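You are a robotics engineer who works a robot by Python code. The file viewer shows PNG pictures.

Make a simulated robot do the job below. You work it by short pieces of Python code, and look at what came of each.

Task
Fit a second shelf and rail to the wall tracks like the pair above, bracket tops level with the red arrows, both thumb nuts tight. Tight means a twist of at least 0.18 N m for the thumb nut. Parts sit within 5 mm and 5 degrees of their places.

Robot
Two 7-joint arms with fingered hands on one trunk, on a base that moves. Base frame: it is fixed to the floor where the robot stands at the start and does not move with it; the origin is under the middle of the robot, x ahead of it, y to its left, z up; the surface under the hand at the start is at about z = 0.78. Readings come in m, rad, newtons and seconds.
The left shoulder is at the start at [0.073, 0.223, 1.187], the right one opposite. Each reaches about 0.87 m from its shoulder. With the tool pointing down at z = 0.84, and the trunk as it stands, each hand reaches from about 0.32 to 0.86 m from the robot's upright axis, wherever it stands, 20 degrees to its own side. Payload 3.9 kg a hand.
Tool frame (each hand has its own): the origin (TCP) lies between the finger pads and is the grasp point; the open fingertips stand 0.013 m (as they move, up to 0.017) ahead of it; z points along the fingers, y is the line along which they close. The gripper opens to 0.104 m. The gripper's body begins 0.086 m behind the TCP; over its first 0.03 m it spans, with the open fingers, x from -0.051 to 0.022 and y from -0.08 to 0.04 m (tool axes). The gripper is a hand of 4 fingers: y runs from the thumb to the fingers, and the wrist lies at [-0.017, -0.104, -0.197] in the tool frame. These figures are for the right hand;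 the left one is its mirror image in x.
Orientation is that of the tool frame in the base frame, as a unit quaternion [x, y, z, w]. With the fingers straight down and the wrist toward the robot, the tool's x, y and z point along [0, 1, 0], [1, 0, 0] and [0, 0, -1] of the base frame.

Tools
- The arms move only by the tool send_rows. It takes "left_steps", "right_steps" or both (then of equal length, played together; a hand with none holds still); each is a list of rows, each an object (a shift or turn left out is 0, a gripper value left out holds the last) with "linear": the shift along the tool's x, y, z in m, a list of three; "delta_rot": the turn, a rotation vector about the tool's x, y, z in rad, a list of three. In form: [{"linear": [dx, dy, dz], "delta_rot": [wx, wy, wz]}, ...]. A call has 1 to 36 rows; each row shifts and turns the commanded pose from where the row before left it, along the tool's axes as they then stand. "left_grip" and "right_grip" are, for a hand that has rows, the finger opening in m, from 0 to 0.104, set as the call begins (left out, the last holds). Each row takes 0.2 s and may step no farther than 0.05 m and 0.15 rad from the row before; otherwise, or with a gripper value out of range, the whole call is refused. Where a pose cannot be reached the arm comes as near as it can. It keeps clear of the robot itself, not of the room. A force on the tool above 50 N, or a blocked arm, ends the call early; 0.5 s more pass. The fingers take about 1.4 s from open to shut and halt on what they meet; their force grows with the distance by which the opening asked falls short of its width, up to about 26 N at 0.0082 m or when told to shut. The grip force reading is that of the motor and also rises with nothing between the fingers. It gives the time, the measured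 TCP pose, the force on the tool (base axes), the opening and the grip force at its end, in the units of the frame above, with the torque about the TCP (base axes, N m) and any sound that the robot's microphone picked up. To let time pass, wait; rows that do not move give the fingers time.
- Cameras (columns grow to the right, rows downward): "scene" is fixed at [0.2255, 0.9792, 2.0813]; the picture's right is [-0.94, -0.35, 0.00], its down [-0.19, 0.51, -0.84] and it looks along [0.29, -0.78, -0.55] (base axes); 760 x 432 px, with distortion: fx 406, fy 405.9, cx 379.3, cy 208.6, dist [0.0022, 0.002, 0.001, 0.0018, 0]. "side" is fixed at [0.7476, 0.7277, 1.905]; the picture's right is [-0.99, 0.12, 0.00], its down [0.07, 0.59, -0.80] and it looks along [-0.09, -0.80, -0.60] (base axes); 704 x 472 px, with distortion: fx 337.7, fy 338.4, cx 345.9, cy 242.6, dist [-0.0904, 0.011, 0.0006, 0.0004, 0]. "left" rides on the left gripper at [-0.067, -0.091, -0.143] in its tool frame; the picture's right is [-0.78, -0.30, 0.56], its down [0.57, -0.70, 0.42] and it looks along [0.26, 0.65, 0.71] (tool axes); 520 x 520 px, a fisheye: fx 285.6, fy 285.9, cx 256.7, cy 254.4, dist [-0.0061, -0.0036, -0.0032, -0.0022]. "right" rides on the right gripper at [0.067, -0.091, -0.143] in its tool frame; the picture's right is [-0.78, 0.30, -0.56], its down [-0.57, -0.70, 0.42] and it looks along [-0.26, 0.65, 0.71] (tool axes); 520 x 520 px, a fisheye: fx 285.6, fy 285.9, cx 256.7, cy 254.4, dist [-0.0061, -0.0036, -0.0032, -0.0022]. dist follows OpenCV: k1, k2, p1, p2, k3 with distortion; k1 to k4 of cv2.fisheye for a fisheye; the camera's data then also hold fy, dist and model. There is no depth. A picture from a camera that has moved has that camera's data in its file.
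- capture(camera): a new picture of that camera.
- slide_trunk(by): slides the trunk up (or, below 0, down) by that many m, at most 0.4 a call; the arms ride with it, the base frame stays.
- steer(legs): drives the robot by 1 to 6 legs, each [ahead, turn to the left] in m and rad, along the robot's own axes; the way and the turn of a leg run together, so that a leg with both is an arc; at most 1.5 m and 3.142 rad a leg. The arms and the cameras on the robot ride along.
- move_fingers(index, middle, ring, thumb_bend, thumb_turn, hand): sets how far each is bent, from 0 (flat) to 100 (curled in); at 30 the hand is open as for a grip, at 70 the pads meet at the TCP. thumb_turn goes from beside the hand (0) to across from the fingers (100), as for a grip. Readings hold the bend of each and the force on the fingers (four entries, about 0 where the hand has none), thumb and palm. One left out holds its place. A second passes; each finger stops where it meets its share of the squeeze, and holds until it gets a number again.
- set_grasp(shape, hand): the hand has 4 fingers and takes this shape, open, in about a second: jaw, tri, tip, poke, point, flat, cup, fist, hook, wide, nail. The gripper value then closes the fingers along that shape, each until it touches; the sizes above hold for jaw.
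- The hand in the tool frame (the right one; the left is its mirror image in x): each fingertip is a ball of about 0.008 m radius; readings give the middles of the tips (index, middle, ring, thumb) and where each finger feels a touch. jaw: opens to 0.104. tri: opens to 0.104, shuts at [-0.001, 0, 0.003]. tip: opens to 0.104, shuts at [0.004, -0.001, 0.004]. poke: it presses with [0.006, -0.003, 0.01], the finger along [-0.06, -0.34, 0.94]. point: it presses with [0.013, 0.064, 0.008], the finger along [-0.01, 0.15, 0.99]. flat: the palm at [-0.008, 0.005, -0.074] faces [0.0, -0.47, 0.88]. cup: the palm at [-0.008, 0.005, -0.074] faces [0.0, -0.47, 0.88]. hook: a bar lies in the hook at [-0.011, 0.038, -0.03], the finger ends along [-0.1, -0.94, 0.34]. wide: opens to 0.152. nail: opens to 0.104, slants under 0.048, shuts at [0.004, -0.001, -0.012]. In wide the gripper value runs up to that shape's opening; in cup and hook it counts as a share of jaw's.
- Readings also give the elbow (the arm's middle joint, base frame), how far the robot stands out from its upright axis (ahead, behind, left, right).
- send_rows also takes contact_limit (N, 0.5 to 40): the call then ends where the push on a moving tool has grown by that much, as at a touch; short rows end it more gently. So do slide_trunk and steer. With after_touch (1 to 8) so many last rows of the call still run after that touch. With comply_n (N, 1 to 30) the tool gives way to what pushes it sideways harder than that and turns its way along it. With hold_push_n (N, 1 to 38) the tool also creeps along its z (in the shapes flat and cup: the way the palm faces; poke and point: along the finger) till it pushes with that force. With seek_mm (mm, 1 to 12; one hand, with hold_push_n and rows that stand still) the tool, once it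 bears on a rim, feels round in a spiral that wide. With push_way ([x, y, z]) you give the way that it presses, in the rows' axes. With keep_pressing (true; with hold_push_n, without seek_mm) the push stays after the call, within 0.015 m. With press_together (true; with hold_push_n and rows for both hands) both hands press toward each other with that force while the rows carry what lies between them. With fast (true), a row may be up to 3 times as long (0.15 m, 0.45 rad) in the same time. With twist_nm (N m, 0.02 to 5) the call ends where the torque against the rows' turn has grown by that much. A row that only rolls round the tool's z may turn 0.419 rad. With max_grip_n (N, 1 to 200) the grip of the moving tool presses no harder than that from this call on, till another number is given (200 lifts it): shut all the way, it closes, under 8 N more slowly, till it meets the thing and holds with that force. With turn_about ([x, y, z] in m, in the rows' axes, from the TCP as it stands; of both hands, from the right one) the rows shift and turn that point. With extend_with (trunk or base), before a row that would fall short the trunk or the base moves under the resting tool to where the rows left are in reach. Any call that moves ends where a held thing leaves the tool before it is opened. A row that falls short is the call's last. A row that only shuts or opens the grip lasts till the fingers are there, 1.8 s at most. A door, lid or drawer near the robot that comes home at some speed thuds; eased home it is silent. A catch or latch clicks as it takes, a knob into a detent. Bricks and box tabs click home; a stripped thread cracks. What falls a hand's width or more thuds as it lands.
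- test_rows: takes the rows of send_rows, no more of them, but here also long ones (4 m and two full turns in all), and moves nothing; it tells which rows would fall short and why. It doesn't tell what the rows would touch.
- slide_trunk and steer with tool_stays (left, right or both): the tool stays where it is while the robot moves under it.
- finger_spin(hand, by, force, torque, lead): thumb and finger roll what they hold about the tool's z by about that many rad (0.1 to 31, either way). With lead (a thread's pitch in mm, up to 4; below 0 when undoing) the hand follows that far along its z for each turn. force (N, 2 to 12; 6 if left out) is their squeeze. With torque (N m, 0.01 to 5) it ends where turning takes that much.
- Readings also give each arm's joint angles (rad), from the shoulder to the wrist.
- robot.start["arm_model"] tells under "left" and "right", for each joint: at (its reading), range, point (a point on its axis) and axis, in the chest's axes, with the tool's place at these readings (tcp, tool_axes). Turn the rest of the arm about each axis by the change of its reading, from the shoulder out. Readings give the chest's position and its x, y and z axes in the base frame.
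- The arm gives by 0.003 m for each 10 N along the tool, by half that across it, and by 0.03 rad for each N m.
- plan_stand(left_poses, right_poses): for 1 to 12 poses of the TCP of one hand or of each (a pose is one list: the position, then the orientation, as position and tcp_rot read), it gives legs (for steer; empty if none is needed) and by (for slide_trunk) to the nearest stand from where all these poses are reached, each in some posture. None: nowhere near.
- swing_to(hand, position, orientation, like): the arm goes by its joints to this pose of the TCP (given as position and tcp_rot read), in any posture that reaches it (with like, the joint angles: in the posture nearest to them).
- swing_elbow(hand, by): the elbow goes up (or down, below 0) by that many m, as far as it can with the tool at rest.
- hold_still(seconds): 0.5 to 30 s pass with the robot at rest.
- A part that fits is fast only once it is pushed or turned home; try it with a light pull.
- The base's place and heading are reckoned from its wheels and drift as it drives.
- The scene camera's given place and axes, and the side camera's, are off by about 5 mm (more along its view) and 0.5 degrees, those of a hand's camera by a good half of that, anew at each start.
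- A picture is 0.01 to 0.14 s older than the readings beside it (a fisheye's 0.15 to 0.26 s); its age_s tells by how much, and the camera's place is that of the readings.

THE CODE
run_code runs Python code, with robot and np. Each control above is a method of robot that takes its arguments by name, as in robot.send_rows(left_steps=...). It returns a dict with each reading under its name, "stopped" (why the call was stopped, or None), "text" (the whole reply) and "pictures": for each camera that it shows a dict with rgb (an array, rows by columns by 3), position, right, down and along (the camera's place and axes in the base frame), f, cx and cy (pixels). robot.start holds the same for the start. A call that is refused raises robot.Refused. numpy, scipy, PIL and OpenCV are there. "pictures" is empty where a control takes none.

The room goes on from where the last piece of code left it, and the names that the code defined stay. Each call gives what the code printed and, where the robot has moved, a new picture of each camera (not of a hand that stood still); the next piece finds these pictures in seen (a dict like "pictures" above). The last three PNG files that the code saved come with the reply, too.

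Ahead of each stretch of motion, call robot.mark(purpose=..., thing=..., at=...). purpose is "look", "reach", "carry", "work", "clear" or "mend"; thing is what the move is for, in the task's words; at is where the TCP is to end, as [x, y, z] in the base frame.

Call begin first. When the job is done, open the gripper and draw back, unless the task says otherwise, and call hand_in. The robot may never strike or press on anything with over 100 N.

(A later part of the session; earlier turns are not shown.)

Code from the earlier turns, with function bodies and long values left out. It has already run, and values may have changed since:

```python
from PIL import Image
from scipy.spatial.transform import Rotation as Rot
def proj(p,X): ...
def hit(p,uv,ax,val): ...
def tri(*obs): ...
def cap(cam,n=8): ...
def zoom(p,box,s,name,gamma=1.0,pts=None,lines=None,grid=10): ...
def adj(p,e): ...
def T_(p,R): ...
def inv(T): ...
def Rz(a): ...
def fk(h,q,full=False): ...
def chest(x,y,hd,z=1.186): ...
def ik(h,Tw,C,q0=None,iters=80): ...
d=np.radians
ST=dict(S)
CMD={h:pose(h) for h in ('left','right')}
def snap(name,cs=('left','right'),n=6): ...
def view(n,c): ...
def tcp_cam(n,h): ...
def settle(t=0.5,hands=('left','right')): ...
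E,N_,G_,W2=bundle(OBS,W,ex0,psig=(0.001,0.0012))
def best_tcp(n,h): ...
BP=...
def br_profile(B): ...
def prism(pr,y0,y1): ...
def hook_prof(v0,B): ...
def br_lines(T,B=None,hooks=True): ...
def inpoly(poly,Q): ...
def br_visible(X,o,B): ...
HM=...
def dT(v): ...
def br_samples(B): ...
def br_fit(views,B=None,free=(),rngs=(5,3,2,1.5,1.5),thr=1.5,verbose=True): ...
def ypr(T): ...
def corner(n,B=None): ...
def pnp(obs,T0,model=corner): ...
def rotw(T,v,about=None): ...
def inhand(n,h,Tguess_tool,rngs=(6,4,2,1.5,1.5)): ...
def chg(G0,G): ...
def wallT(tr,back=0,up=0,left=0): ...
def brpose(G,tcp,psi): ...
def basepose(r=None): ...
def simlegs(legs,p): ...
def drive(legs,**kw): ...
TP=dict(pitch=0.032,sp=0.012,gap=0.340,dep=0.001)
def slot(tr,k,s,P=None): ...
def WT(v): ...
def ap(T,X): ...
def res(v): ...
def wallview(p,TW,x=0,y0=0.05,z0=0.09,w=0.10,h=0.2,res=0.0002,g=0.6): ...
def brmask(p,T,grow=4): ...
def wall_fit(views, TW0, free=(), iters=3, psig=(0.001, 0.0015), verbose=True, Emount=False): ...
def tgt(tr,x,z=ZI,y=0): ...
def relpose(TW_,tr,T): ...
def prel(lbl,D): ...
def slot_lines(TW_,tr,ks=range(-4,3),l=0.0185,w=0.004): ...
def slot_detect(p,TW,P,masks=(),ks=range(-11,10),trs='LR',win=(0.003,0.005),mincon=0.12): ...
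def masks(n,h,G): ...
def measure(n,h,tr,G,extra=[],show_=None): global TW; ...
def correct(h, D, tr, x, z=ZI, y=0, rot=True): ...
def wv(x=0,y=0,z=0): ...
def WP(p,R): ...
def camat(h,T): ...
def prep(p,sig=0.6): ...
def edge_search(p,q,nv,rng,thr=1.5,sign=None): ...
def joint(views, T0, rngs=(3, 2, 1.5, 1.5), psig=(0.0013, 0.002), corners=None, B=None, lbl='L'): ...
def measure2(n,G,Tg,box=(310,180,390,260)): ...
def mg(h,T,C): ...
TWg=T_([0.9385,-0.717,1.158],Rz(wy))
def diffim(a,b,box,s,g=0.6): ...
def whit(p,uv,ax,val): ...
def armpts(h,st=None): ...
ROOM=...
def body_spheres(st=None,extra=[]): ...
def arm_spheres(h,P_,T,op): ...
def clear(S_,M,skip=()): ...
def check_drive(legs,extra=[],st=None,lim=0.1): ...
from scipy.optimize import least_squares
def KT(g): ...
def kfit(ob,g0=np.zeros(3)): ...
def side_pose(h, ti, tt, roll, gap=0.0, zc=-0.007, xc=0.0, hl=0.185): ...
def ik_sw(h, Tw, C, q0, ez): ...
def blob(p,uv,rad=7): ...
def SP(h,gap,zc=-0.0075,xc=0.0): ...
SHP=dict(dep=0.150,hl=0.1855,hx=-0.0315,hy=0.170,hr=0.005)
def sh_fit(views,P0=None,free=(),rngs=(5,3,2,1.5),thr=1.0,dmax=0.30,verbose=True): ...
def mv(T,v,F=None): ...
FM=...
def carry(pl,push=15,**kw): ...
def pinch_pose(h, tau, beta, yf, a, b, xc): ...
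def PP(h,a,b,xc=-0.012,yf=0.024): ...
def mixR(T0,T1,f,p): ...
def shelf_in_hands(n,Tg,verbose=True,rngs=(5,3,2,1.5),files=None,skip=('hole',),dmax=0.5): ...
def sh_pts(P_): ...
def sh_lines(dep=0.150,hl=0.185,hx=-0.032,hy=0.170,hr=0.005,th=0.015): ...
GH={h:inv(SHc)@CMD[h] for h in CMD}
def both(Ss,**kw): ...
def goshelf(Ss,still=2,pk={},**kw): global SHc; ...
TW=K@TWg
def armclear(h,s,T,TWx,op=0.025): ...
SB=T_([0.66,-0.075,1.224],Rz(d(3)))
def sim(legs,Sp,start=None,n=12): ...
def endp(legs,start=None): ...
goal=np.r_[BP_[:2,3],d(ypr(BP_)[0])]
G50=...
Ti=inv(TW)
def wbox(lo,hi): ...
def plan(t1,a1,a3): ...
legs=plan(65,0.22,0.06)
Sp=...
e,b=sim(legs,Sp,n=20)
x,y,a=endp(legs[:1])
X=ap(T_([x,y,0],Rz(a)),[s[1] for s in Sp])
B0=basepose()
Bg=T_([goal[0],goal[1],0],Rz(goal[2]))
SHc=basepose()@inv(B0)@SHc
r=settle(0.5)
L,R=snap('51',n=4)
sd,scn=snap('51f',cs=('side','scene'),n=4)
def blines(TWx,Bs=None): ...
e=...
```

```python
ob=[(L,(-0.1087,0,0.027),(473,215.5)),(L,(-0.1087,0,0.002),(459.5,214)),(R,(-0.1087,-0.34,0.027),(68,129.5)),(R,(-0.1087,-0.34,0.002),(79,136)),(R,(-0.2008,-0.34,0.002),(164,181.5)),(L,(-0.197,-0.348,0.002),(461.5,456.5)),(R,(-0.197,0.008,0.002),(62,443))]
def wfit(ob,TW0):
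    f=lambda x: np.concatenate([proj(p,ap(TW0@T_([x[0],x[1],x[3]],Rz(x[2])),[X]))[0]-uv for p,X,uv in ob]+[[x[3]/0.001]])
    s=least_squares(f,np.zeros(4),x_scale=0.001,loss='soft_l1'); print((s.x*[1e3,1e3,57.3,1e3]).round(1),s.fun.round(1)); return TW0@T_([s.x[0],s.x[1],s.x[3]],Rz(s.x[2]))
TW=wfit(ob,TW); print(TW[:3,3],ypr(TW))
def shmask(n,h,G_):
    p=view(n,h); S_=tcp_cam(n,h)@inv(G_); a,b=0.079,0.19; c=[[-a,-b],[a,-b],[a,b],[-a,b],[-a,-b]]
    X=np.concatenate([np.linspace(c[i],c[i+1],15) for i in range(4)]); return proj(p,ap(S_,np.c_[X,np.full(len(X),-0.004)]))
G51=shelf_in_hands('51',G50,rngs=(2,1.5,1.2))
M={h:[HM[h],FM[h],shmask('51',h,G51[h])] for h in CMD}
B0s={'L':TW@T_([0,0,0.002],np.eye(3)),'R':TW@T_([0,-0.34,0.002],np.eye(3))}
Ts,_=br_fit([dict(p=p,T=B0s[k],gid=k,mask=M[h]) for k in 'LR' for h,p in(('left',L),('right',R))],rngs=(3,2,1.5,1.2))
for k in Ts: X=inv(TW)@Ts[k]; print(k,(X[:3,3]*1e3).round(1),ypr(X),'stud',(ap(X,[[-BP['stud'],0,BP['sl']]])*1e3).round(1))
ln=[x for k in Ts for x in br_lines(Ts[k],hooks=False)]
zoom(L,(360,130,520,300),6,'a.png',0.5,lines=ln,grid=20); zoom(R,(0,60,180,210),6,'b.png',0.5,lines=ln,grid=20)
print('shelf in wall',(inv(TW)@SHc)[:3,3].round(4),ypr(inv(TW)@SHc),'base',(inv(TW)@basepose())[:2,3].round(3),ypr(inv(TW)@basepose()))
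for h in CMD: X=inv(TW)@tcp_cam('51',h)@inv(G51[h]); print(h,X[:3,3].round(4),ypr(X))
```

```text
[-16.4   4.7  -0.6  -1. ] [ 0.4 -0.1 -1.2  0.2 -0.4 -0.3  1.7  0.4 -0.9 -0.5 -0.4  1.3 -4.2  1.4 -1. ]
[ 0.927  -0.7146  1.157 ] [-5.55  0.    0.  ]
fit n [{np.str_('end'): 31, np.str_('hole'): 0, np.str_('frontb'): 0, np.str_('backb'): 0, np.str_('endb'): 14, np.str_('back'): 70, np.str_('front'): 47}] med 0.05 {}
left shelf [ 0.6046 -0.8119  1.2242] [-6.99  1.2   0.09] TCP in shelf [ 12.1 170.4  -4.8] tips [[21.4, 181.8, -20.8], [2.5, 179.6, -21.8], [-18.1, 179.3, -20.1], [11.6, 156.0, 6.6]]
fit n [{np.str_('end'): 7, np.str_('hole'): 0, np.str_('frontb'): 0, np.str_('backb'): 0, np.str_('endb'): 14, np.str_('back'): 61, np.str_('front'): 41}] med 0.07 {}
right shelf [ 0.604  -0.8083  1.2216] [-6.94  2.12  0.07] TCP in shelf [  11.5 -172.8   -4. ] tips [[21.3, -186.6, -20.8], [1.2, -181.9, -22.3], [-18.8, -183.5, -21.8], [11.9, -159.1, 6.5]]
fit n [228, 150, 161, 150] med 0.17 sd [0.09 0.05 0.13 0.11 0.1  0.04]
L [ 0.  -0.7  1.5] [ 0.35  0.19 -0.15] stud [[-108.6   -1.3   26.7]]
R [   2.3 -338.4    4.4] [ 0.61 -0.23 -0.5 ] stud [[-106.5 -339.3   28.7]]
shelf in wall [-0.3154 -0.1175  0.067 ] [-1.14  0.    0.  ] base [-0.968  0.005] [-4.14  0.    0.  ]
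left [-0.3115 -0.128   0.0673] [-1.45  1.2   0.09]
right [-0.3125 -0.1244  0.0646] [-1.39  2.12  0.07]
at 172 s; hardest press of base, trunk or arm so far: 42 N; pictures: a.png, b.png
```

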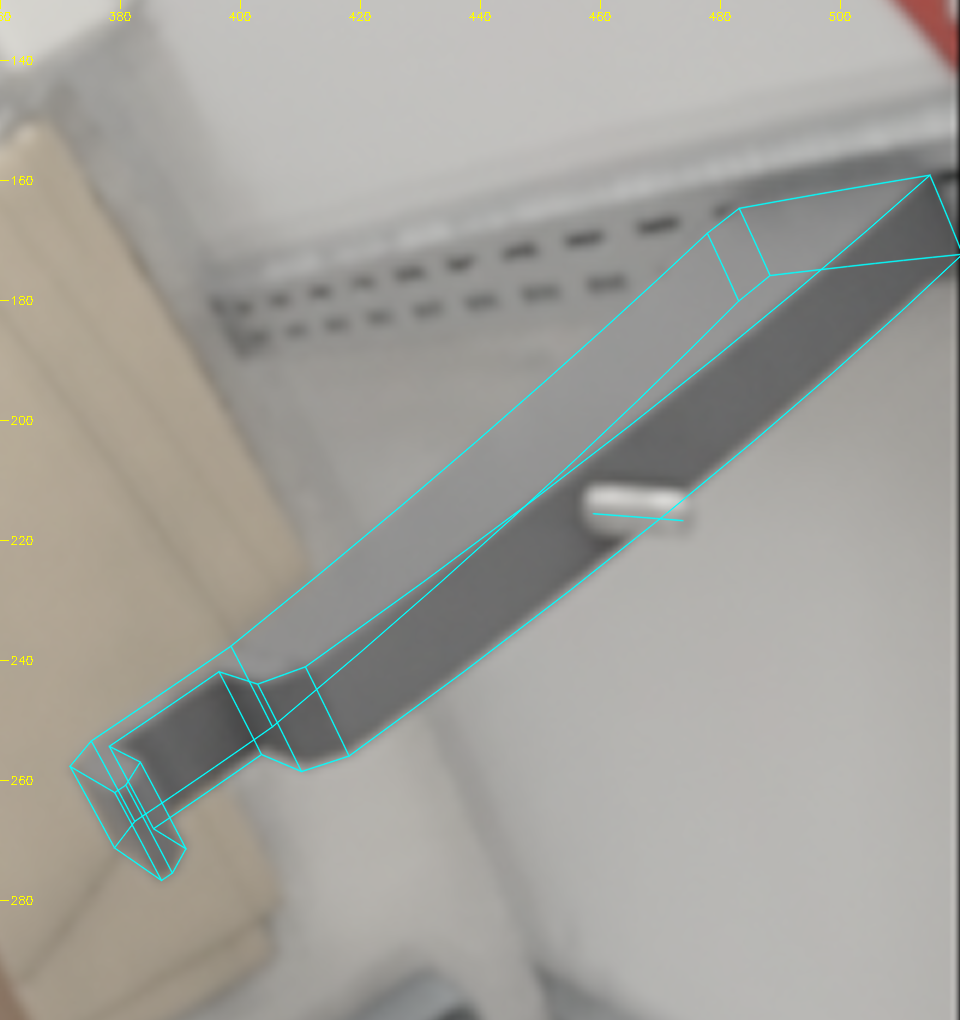

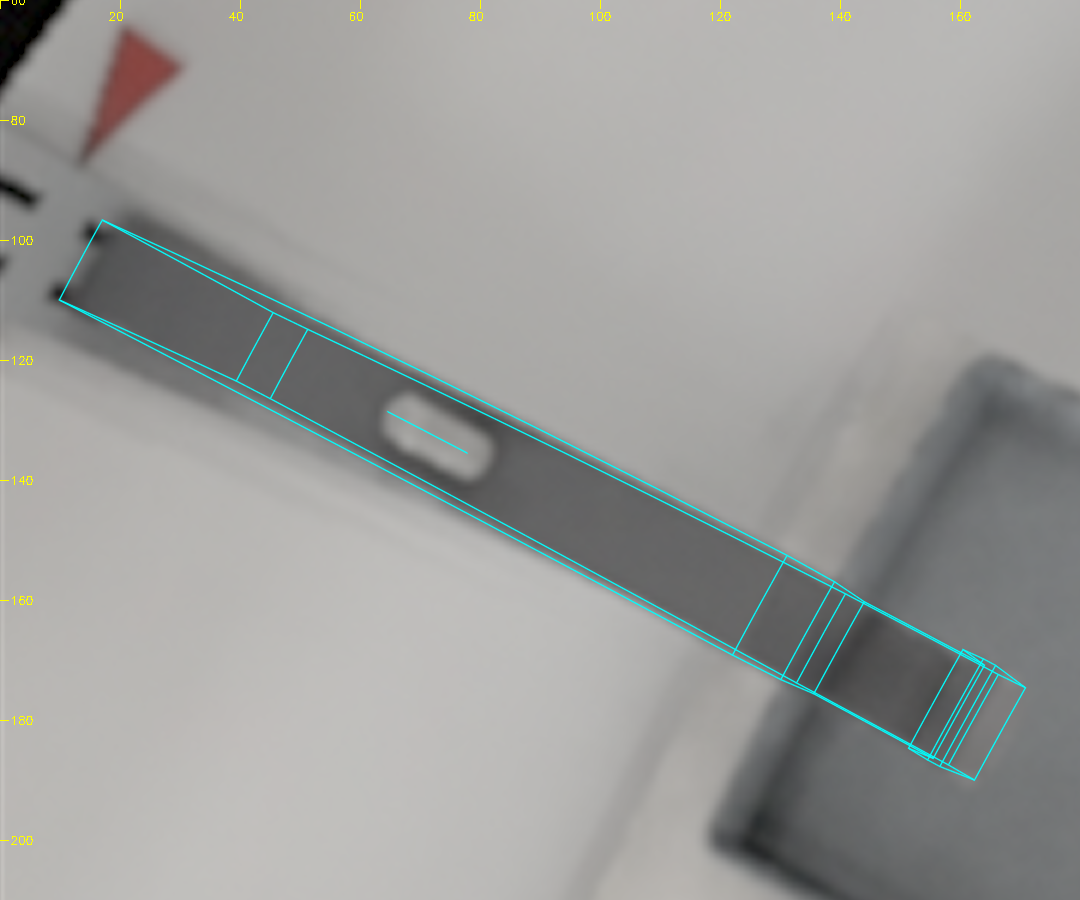

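```python
TW=TW@T_([0.0,-0.0003,0.001],Rz(d(0.38)))
BRK={k:inv(TW)@Ts[k] for k in Ts}
for k in BRK: print(k,(BRK[k][:3,3]*1e3).round(1),ypr(BRK[k]))
for h in CMD: CMD[h]=T_(best_tcp('51',h)[:3,3],CMD[h][:3,:3])
Sp=body_spheres(ST,[('shelf',ap(inv(basepose())@SHc,np.array([x,y,-0.008])),0.009) for x in(-.075,0,.075) for y in np.linspace(-.185,.185,9)])
for lg in([(0.188,0.0)],[(0.188,0.015)]):
    e,b=sim(lg,Sp,n=20); print(lg,(inv(TW)@T_([e[0],e[1],0],Rz(e[2])))[:2,3].round(3)); print([(k,v[:2]) for k,v in b if v[0]<0.07])
    C=chest(e[0]+0.005,e[1]-0.004,e[2],1.481)
    for p in((-0.077,-0.17,0.066),(-0.077,-0.17,0.02),(-0.077,-0.185,0.015)):
        T=TW@T_(p,np.eye(3))@GH['right']; s=ik('right',T,C,ST['right_joint angles']); print('  R',p,s['err'],s['margin'],np.round(s['q'],2),ap(inv(TW),[s['elbow']])[0].round(2),armclear('right',s,T,TW))
        s=ik('left',TW@T_(p,np.eye(3))@GH['left'],C,ST['left_joint angles']); print('  L',s['err'],s['margin'],np.round(s['q'],2))
```

```text
L [ 0.  -0.4  0.5] [-0.03  0.19 -0.15]
R [   0.  -338.1    3.4] [ 0.23 -0.23 -0.5 ]
[(0.188, 0.0)] [-0.781 -0.003]
[('upR2', (0.014, 'right wrist')), ('studR', (0.015, 'right hand')), ('studL', (0.023, 'shelf')), ('upR', (0.026, 'right wrist')), ('upper', (0.031, 'right wrist')), ('brR', (0.033, 'right hand')), ('brL', (0.04, 'left hand')), ('trackL', (0.041, 'shelf')), ('trackR', (0.05, 'shelf')), ('wall', (0.055, 'left hand')), ('upL', (0.056, 'left wrist')), ('upL2', (0.057, 'left wrist')), ('closet shelf', (0.062, 'right upper')), ('leg', (0.064, 'base'))]
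Traceback (most recent call last):
  File "code116", line 10, in <module>
    T=TW@T_(p,np.eye(3))@GH['right']; s=ik('right',T,C,ST['right_joint angles']); print('  R',p,s['err'],s['margin'],np.round(s['q'],2),ap(inv(TW),[s['elbow']])[0].round(2),armclear('right',s,T,TW))
                                                                                                                                                                             ~~~~~~~~^^^^^^^^^^^^^^^^
  File "code109", line 6, in armclear
    c=clear(arm_spheres(h,s['P'],T,op),inv(TWx)); return {k:(round(float(v[0]),3),v[1][-5:]) for k,v in c.items() if k in('closet shelf','closet things','upper','upR','upL','upR2','upL2','wall')and v[0]<0.05}
                          ~^^^^^
KeyError: 'P'
at 172 s; hardest press of base, trunk or arm so far: 42 N; pictures: none, as the robot has not moved
```

```python
def ikP(h,T,C,q0):
    s=ik(h,T,C,q0); T_k,P_k,_=fk(h,s['q'],True); s['P']=ap(C,np.r_[P_k,[T_k[:3,3]]]); return s
e=endp([(0.188,0.0)]); C=chest(e[0]+0.005,e[1]-0.004,e[2],1.481)
for p in((-0.077,-0.17,0.066),(-0.077,-0.17,0.02),(-0.077,-0.185,0.015)):
    T=TW@T_(p,np.eye(3))@GH['right']; s=ikP('right',T,C,ST['right_joint angles']); print('  R',p,s['err'],s['margin'],np.round(s['q'],2),ap(inv(TW),[s['elbow']])[0].round(2),armclear('right',s,T,TW))
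    s=ik('left',TW@T_(p,np.eye(3))@GH['left'],C,ST['left_joint angles']); print('  L',s['err'],s['margin'],np.round(s['q'],2))
O2T=TWg@inv(TW); ln=[]
t=np.linspace(0,2*np.pi,25)
def circ(c,r_,cam):
    v=c-cam['position']; v/=np.linalg.norm(v); a=np.cross(v,[0,0,1]); a/=np.linalg.norm(a); b=np.cross(v,a); return c+r_*(np.outer(np.cos(t),a)+np.outer(np.sin(t),b))
ws=[ap(O2T,armpts(h))[5] for h in CMD]; print(ap(inv(TWg),ws).round(3))
Image.fromarray(np.hstack([zoom(sd,(300,90,400,200),7,None,0.7,lines=[circ(w,0.058,sd) for w in ws]),zoom(scn,(395,80,495,190),7,None,0.6,lines=[circ(w,0.058,scn) for w in ws])])).save('a.png')
```

```text
R (-0.077, -0.17, 0.066) 0.0 0.49 [ 1.11  0.71 -0.75  0.87  1.23 -1.52  1.84] [-0.46 -0.37  0.26] {'closet things': (0.043, 'wrist'), 'wall': (0.015, ' hand'), 'upR': (0.013, 'wrist'), 'upper': (0.04, 'wrist'), 'upR2': (0.029, 'wrist')}
  L 0.0 0.32 [ 0.98  0.29 -0.5   1.15  0.77 -1.69  2.37]
  R (-0.077, -0.17, 0.02) 0.0 0.53 [ 1.05  0.6  -0.63  0.76  1.09 -1.47  1.77] [-0.46 -0.35  0.24] {'closet shelf': (0.045, 'wrist'), 'closet things': (0.043, 'wrist'), 'wall': (0.015, ' hand')}
  L 0.0 0.38 [ 0.92  0.21 -0.43  1.07  0.64 -1.62  2.3 ]
  R (-0.077, -0.185, 0.015) 0.0 0.55 [ 1.07  0.58 -0.61  0.68  1.07 -1.46  1.71] [-0.45 -0.35  0.24] {'closet shelf': (0.029, 'wrist'), 'closet things': (0.028, 'wrist'), 'wall': (0.015, ' hand')}
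  L 0.0 0.4 [ 0.94  0.17 -0.43  1.03  0.62 -1.6   2.3 ]
[[-0.336  0.112  0.27 ]
 [-0.354 -0.351  0.273]]
at 172 s; hardest press of base, trunk or arm so far: 42 N; pictures: a.png
```

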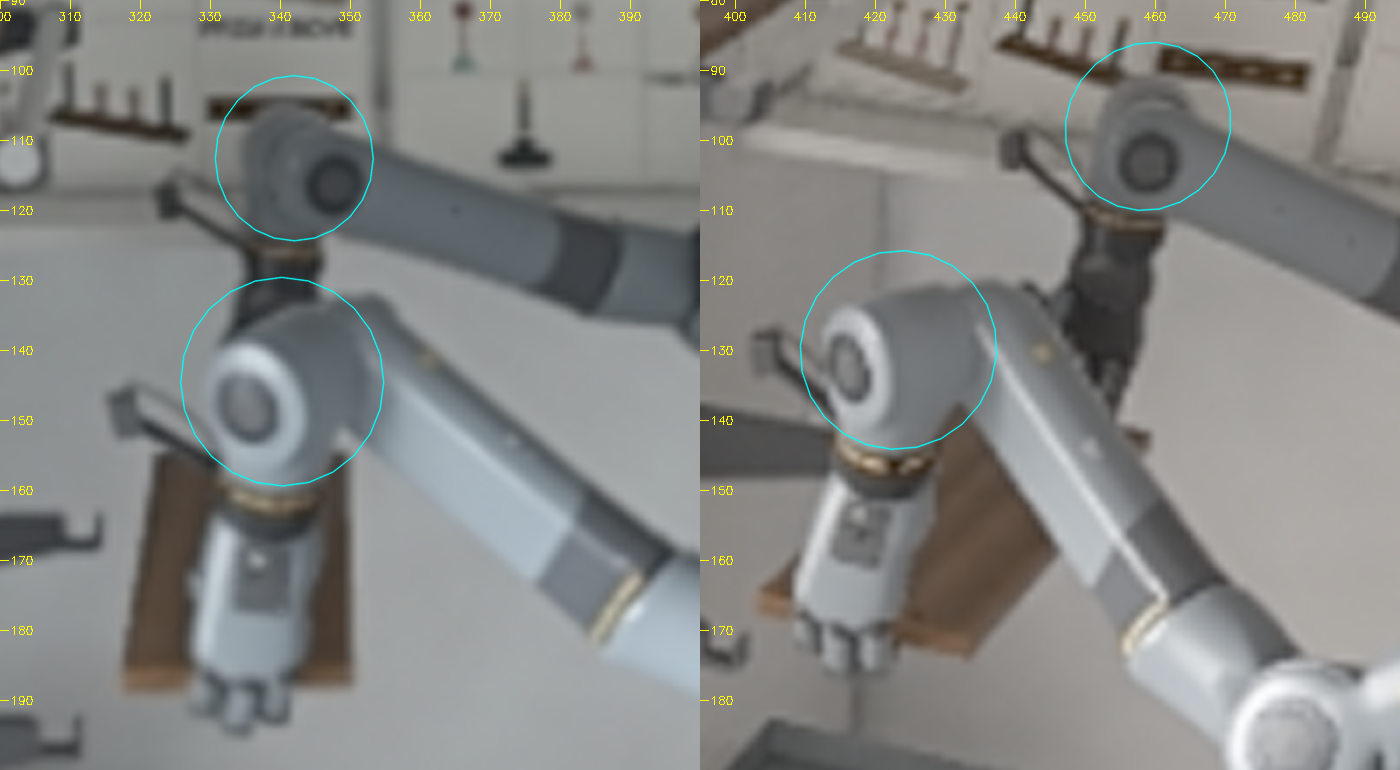

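```python
B0=basepose()
robot.mark(purpose='carry',thing='shelf',at=(B0@T_([0.188,0,0],np.eye(3))@inv(B0)@CMD['left'])[:3,3].tolist())
r=drive([[0.188,0.0]],contact_limit=8); SHc=basepose()@inv(B0)@SHc
r=settle(0.5)
L,R=snap('52',n=6)
G52=shelf_in_hands('52',G51,rngs=(2,1.5,1.2))
ln=[x for k in BRK for x in br_lines(TW@BRK[k],hooks=False)]+slot_lines(TW,'L',range(-8,6))+slot_lines(TW,'R',range(-8,6))
zoom(L,(200,60,520,400),3,'a.png',0.45,lines=ln,grid=20); zoom(R,(0,60,320,400),3,'b.png',0.45,lines=ln,grid=20)
```

```text
t 176.7 stopped: None | base [0.1511, -0.6559, -0.174] chest [0.1541, -0.6535, 1.4805]
left [0.8225, -0.6735, 1.2184] dev [-2.7 13.6 -0.6] [0.1 0.2 0. ] F [-0.9, 0.1, -2.6] M [-0.42, 0.04, -0.01] open 0.0244 grip 15.0 ff [11.7, 1.7, 4.0, 0.0, 14.2, 0.1] q [ 0.76  0.22 -0.27  1.43  0.55 -1.88  2.26]
right [0.7812, -1.0091, 1.2192] dev [ 1.9 13.9  0.7] [ 0.3 -0.2 -0. ] F [1.2, 0.4, -1.9] M [0.5, -0.15, -0.14] open 0.0245 grip 15.4 ff [8.7, 5.3, 4.5, 0.1, 15.5, 0.0] q [ 0.78  0.55 -0.27  1.32  0.81 -1.8   1.97]
   left_touch : [[-0.0099, 0.0198, -0.0041], [0.0098, 0.0145, -0.002], [0.0308, 0.0133, -0.0041], [0.0019, -0.0148, 0.0071]]
   right_touch : [[0.0093, 0.0188, -0.0013], [-0.0109, 0.015, -0.0013], [-0.0299, 0.0155, -0.0041], [-0.0034, -0.0156, 0.0086]]
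   hardest press of base, trunk or arm so far : 42 N
   stops so far : 1
settled t 177.2 {'left': ([-0.31, -0.15, -3.41], [-0.46, 0.04, 0.01], 0.0244, [11.7, 1.7, 3.9, 0.1, 14.2, 0.1]), 'right': ([0.35, 0.08, -2.96], [0.47, -0.1, -0.1], 0.0245, [8.5, 5.4, 4.5, 0.1, 15.6, 0.0])}
fit n [{np.str_('end'): 31, np.str_('hole'): 0, np.str_('frontb'): 0, np.str_('backb'): 0, np.str_('endb'): 14, np.str_('back'): 69, np.str_('front'): 47}] med 0.06 {}
left shelf [ 0.79   -0.8416  1.2248] [-6.88  0.98  0.03] TCP in shelf [ 12.  170.5  -4.6] tips [[21.3, 181.9, -20.7], [2.3, 179.7, -21.7], [-18.2, 179.4, -20.0], [11.5, 156.1, 6.8]]
fit n [{np.str_('end'): 13, np.str_('hole'): 0, np.str_('frontb'): 0, np.str_('backb'): 0, np.str_('endb'): 11, np.str_('back'): 59, np.str_('front'): 41}] med 0.08 {}
right shelf [ 0.7901 -0.8377  1.2228] [-6.75  2.18  0.2 ] TCP in shelf [  11.5 -172.6   -4.1] tips [[21.4, -186.4, -20.8], [1.8, -183.9, -20.3], [-18.8, -183.4, -21.9], [11.9, -158.9, 6.3]]
at 177 s; hardest press of base, trunk or arm so far: 42 N; pictures: scene, right, left, side, a.png, b.png
```

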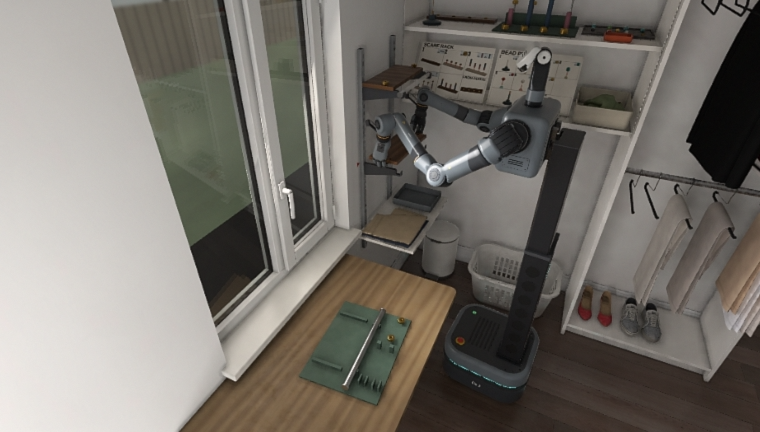

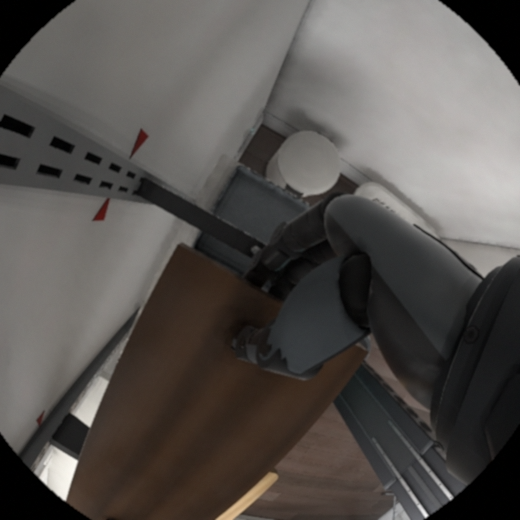

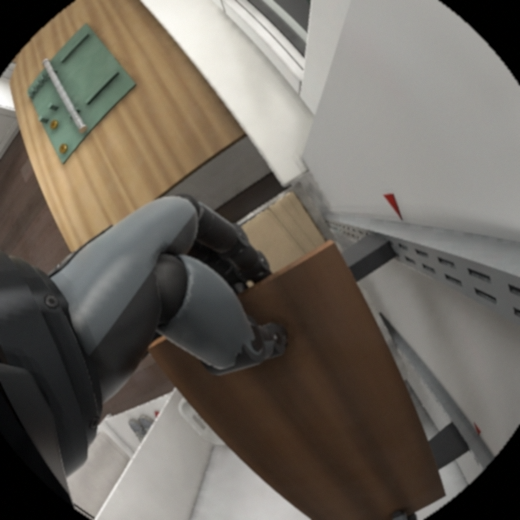

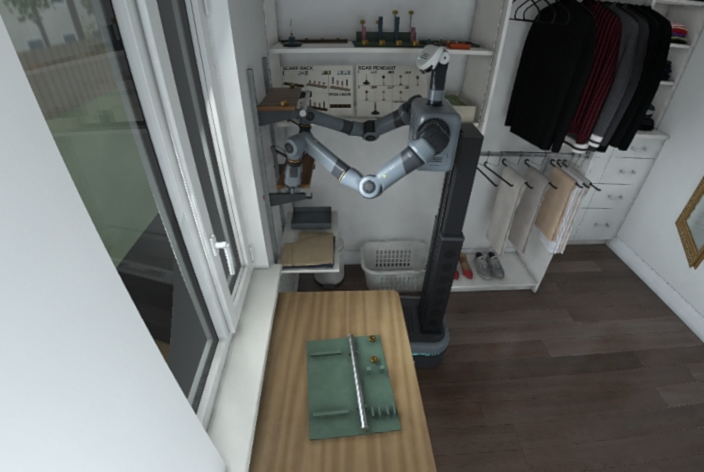

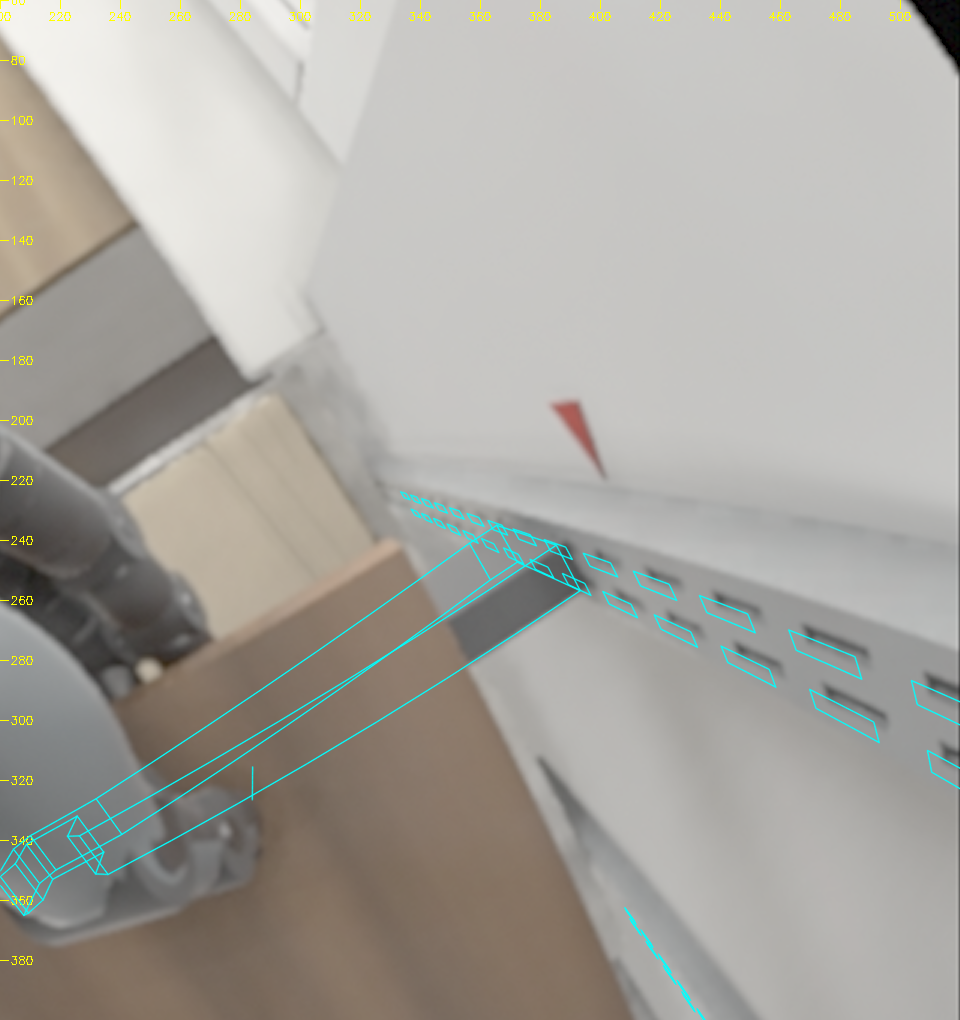

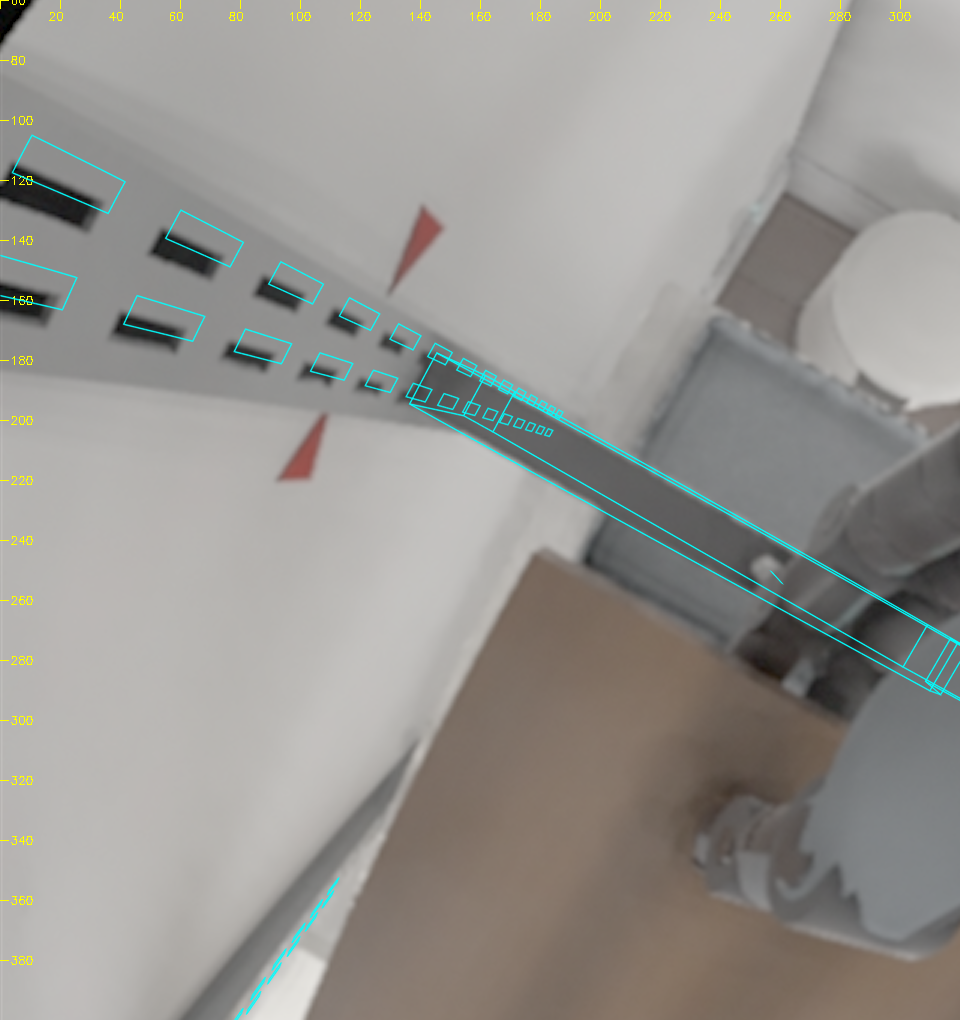

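```python
for h in CMD: CMD[h]=T_(best_tcp('52',h)[:3,3],CMD[h][:3,:3])
TW=TW@T_([0.003,0.002,0],np.eye(3))
ln=[x for k in BRK for x in br_lines(TW@BRK[k],hooks=False)]+slot_lines(TW,'L',range(0,6))+slot_lines(TW,'R',range(0,6))
zoom(L,(340,220,520,330),8,'a.png',0.6,lines=ln,grid=10); zoom(R,(0,100,180,210),8,'b.png',0.6,lines=ln,grid=10); zoom(R,(120,160,300,290),8,'c.png',0.5,grid=10)
print(TP)
```

```text
{'pitch': 0.032, 'sp': 0.012, 'gap': 0.34, 'dep': 0.001}
at 177 s; hardest press of base, trunk or arm so far: 42 N; pictures: a.png, b.png, c.png
```

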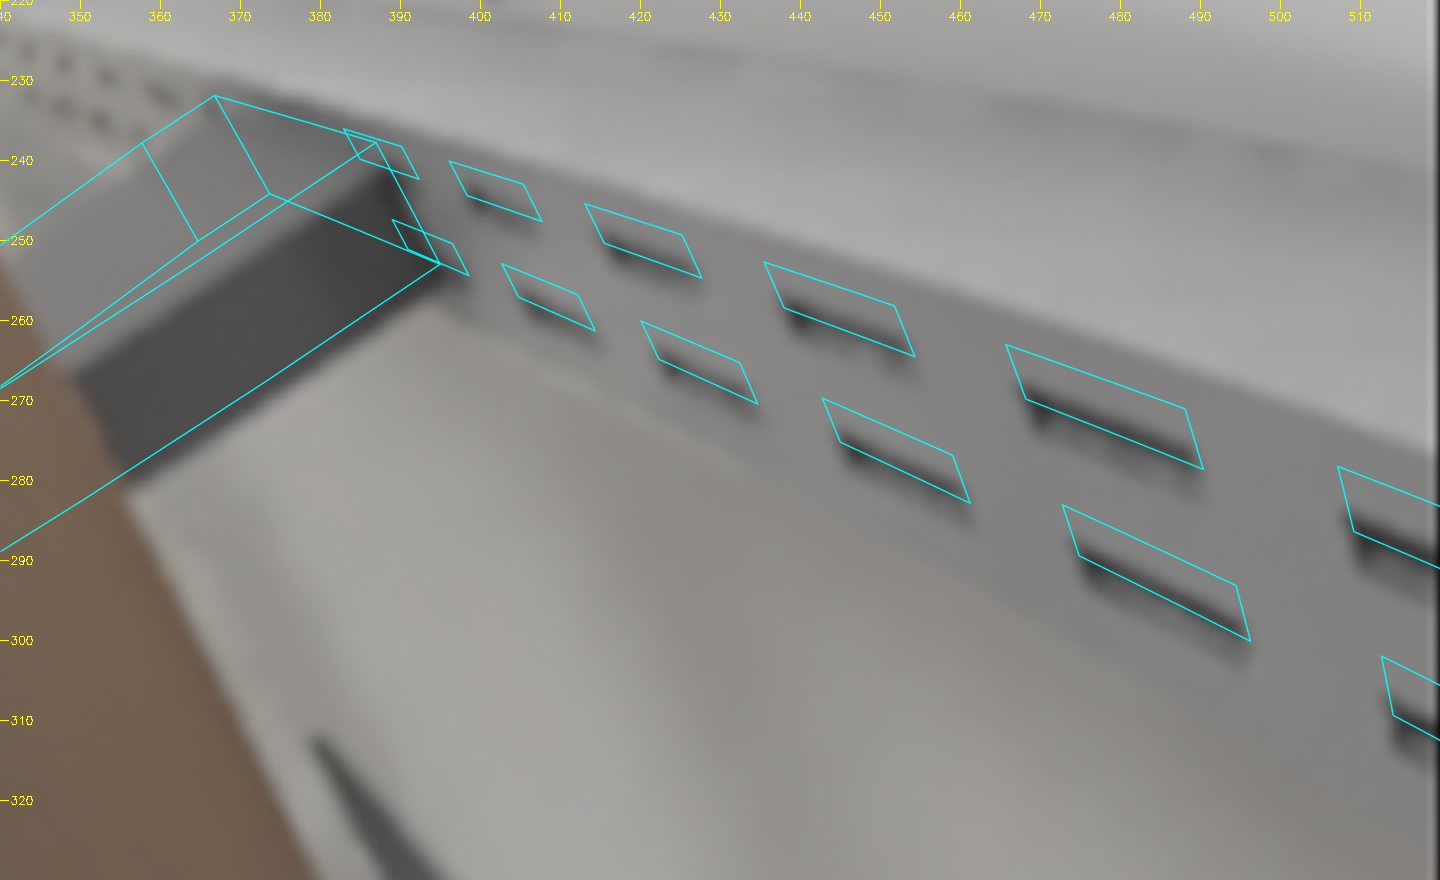

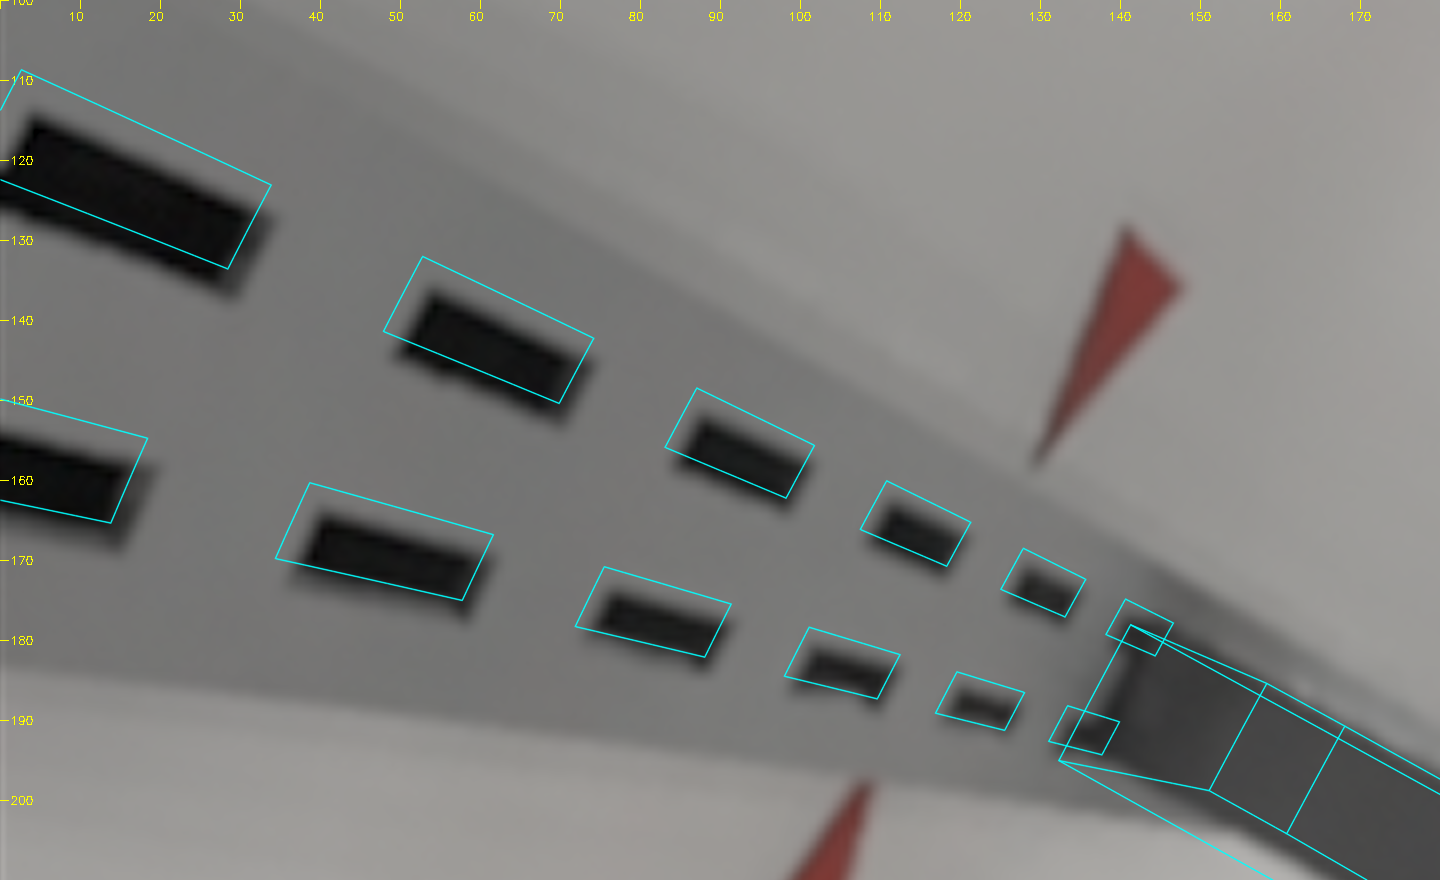

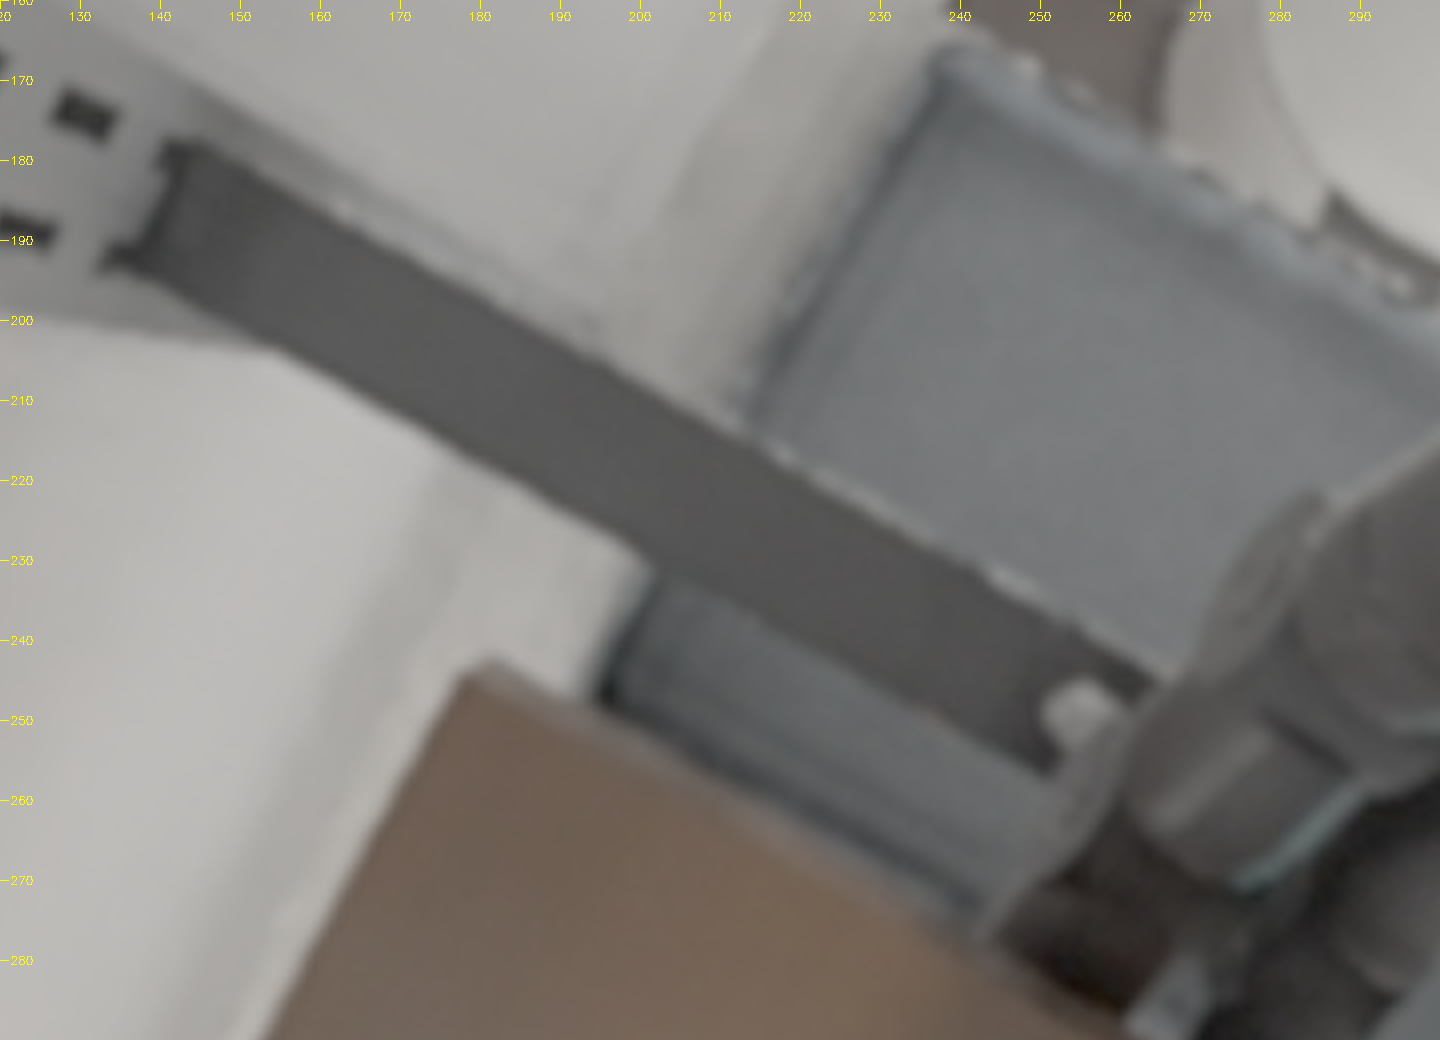

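```python
WP_=dict(tw=0.0125,sw=0.004,sl=0.018,bw=0.0156,bz=0.002,wall=0.020)
def wall_pts(P_,h,c_,xs=(-0.1,-0.008)):
    y0=0.0 if h=='left' else -0.34; X=[];D=[];K_=[]
    for k in range(1,6):
        for s in(-1,1):
            yc=y0+s*0.006; zc=k*0.032
            for e in(-1,1):
                near=(e*(c_[1]-yc)>0) or abs(c_[1]-yc)<0.012
                for t in(-.3,0,.3): X.append([0,yc+e*P_['sw']/2,zc+t*P_['sl']]); D.append([0,0,1]); K_.append('slot' if near else 'no')
                X.append([0,yc+0.0005*np.sign(c_[1]-yc),zc+e*P_['sl']/2]); D.append([0,1,0]); K_.append('send')
    for e in(-1,1):
        for z in np.arange(0.012,0.17,0.008): X.append([0,y0+e*P_['tw'],z]); D.append([0,0,1]); K_.append('track')
        for x in np.arange(xs[0],xs[1],0.004): X.append([x,y0+e*P_['bw']/2,P_['bz']]); D.append([1,0,0]); K_.append('br')
    return np.array(X),np.array(D),np.array(K_)
def wall_local(p,h,T0,masks,rngs=(4,2.5,1.5,1.2),free=(),pts=(),skip=(),thr=1.0,rs=0.004,file=None,box=None):
    T=T0.copy(); P_=dict(WP_); cen=T_([0,0 if h=='left' else -0.34,0.05],np.eye(3))
    for rng in rngs:
        c_=ap(inv(T),[p['position']])[0]; X,D,K_=wall_pts(P_,h,c_); Xw=ap(T,X); q=proj(p,Xw); tq=proj(p,Xw+1e-3*D@T[:3,:3].T)-q; tq/=np.linalg.norm(tq,axis=1)[:,None]; nv=np.c_[-tq[:,1],tq[:,0]]
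        ok=(q>5).all(1)&(q<515).all(1)&(np.hypot(q[:,0]-259.5,q[:,1]-259.5)<300)&(K_!='no')
        for m in masks: ok&=~inpoly(m,q)
        for k in skip: ok&=K_!=k
        i=np.where(ok)[0]; off,g_=edge_search(p,q[i],nv[i],rng,thr); i=i[g_]; m_=q[i]+nv[i]*off[g_,None]; nn=nv[i]
        def un(x):
            P2=dict(P_)
            for j,f in enumerate(free): P2[f]=P_[f]+x[6+j]
            return T@cen@dT(x[:6])@inv(cen),P2
        def res(x):
            T2,P2=un(x); X2,_,_=wall_pts(P2,h,c_); r=[((proj(p,ap(T2,X2[i]))-m_)*nn).sum(1)/0.35]
            r+=[(proj(p,ap(T2,[a]))[0]-b)/0.2 for a,b in pts]; r.append([(P2[f]-WP_[f])/0.001 for f in free]); r.append(Rot.from_matrix((inv(T0)@T2)[:3,:3]).as_rotvec()/rs*1.5); return np.concatenate(r)
        s=least_squares(res,np.zeros(6+len(free)),loss='soft_l1',x_scale=0.001); T,P_=un(s.x)
    cov=np.linalg.pinv(s.jac.T@s.jac); Dd=inv(T0@cen)@T@cen
    print(h,{str(k):(int((K_[i]==k).sum()),round(float(np.median(np.abs(s.fun[:len(i)][K_[i]==k]))*.35),2)) for k in set(K_[i])},'shift',(Dd[:3,3]*1e3).round(1),ypr(Dd),'sd',(np.sqrt(np.diag(cov))[:3]*1e3).round(2),{f:round(P_[f]*1e3,2) for f in free})
    if file: zoom(p,box,min(8,1400/(box[2]-box[0])),file,0.55,pts=ap(T,wall_pts(P_,h,c_)[0][i]))
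    return T,P_
M={h:[HM[h],FM[h],shmask('52',h,G52[h])] for h in CMD}
TL_,PL_=wall_local(L,'left',TW@T_([0,-0.002,0],np.eye(3)),M['left'],rngs=(2.5,2,1.5,1.2),free=('tw','sw','sl'),file='a.png',box=(340,220,520,330))
TR_,PR_=wall_local(R,'right',TW@T_([-0.0005,0.001,0],np.eye(3)),M['right'],rngs=(3,2,1.5,1.2),free=('tw','sw','sl'),file='b.png',box=(0,90,280,270))
print('stud top px predicted',proj(R,ap(TR_,[[-0.1087,-0.34,0.027]])),'-> wall',ap(inv(TR_),[hit(R,(255.3,249.3),2,ap(TR_,[[-0.1087,-0.34,0.027]])[0][2])]))
def offsets(n,G_,TWs):
    o={}
    for h,s in(('left',1),('right',-1)):
        S_=inv(TWs[h])@tcp_cam(n,h)@inv(G_[h]); hb=ap(S_,[[SHP['hx'],s*0.17,-0.016]])[0]; o[h]=hb-[-0.1087,-0.17+s*0.17,0.027]
        print(h,'hole bottom - stud top (mm)',(o[h]*1e3).round(1),'shelf ypr',ypr(S_))
    return o
O=offsets('52',G52,{'left':TL_,'right':TR_})
```

```text
left {'send': (18, 0.13), 'track': (32, 0.09), 'br': (14, 0.15), 'slot': (25, 0.13)} shift [-0.2 -0.3  0.2] [ 0.14 -0.13 -0.05] sd [0.24 0.3  0.63] {'tw': np.float64(13.9), 'sw': np.float64(4.6), 'sl': np.float64(19.47)}
right {'send': (18, 0.07), 'track': (37, 0.1), 'br': (45, 0.41), 'slot': (42, 0.1)} shift [ 0.3 -0.1 -1.6] [ 0.77  0.03 -0.14] sd [0.2  0.05 0.41] {'tw': np.float64(13.94), 'sw': np.float64(4.36), 'sl': np.float64(19.04)}
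stud top px predicted [[257.0416 251.8086]] -> wall [[-0.1067 -0.341   0.027 ]]
left hole bottom - stud top (mm) [-46.1  33.1  24.7] shelf ypr [-1.85  1.11  0.07]
right hole bottom - stud top (mm) [-56.2  35.6  24. ] shelf ypr [-2.34  2.15  0.34]
at 177 s; hardest press of base, trunk or arm so far: 42 N; pictures: a.png, b.png
```

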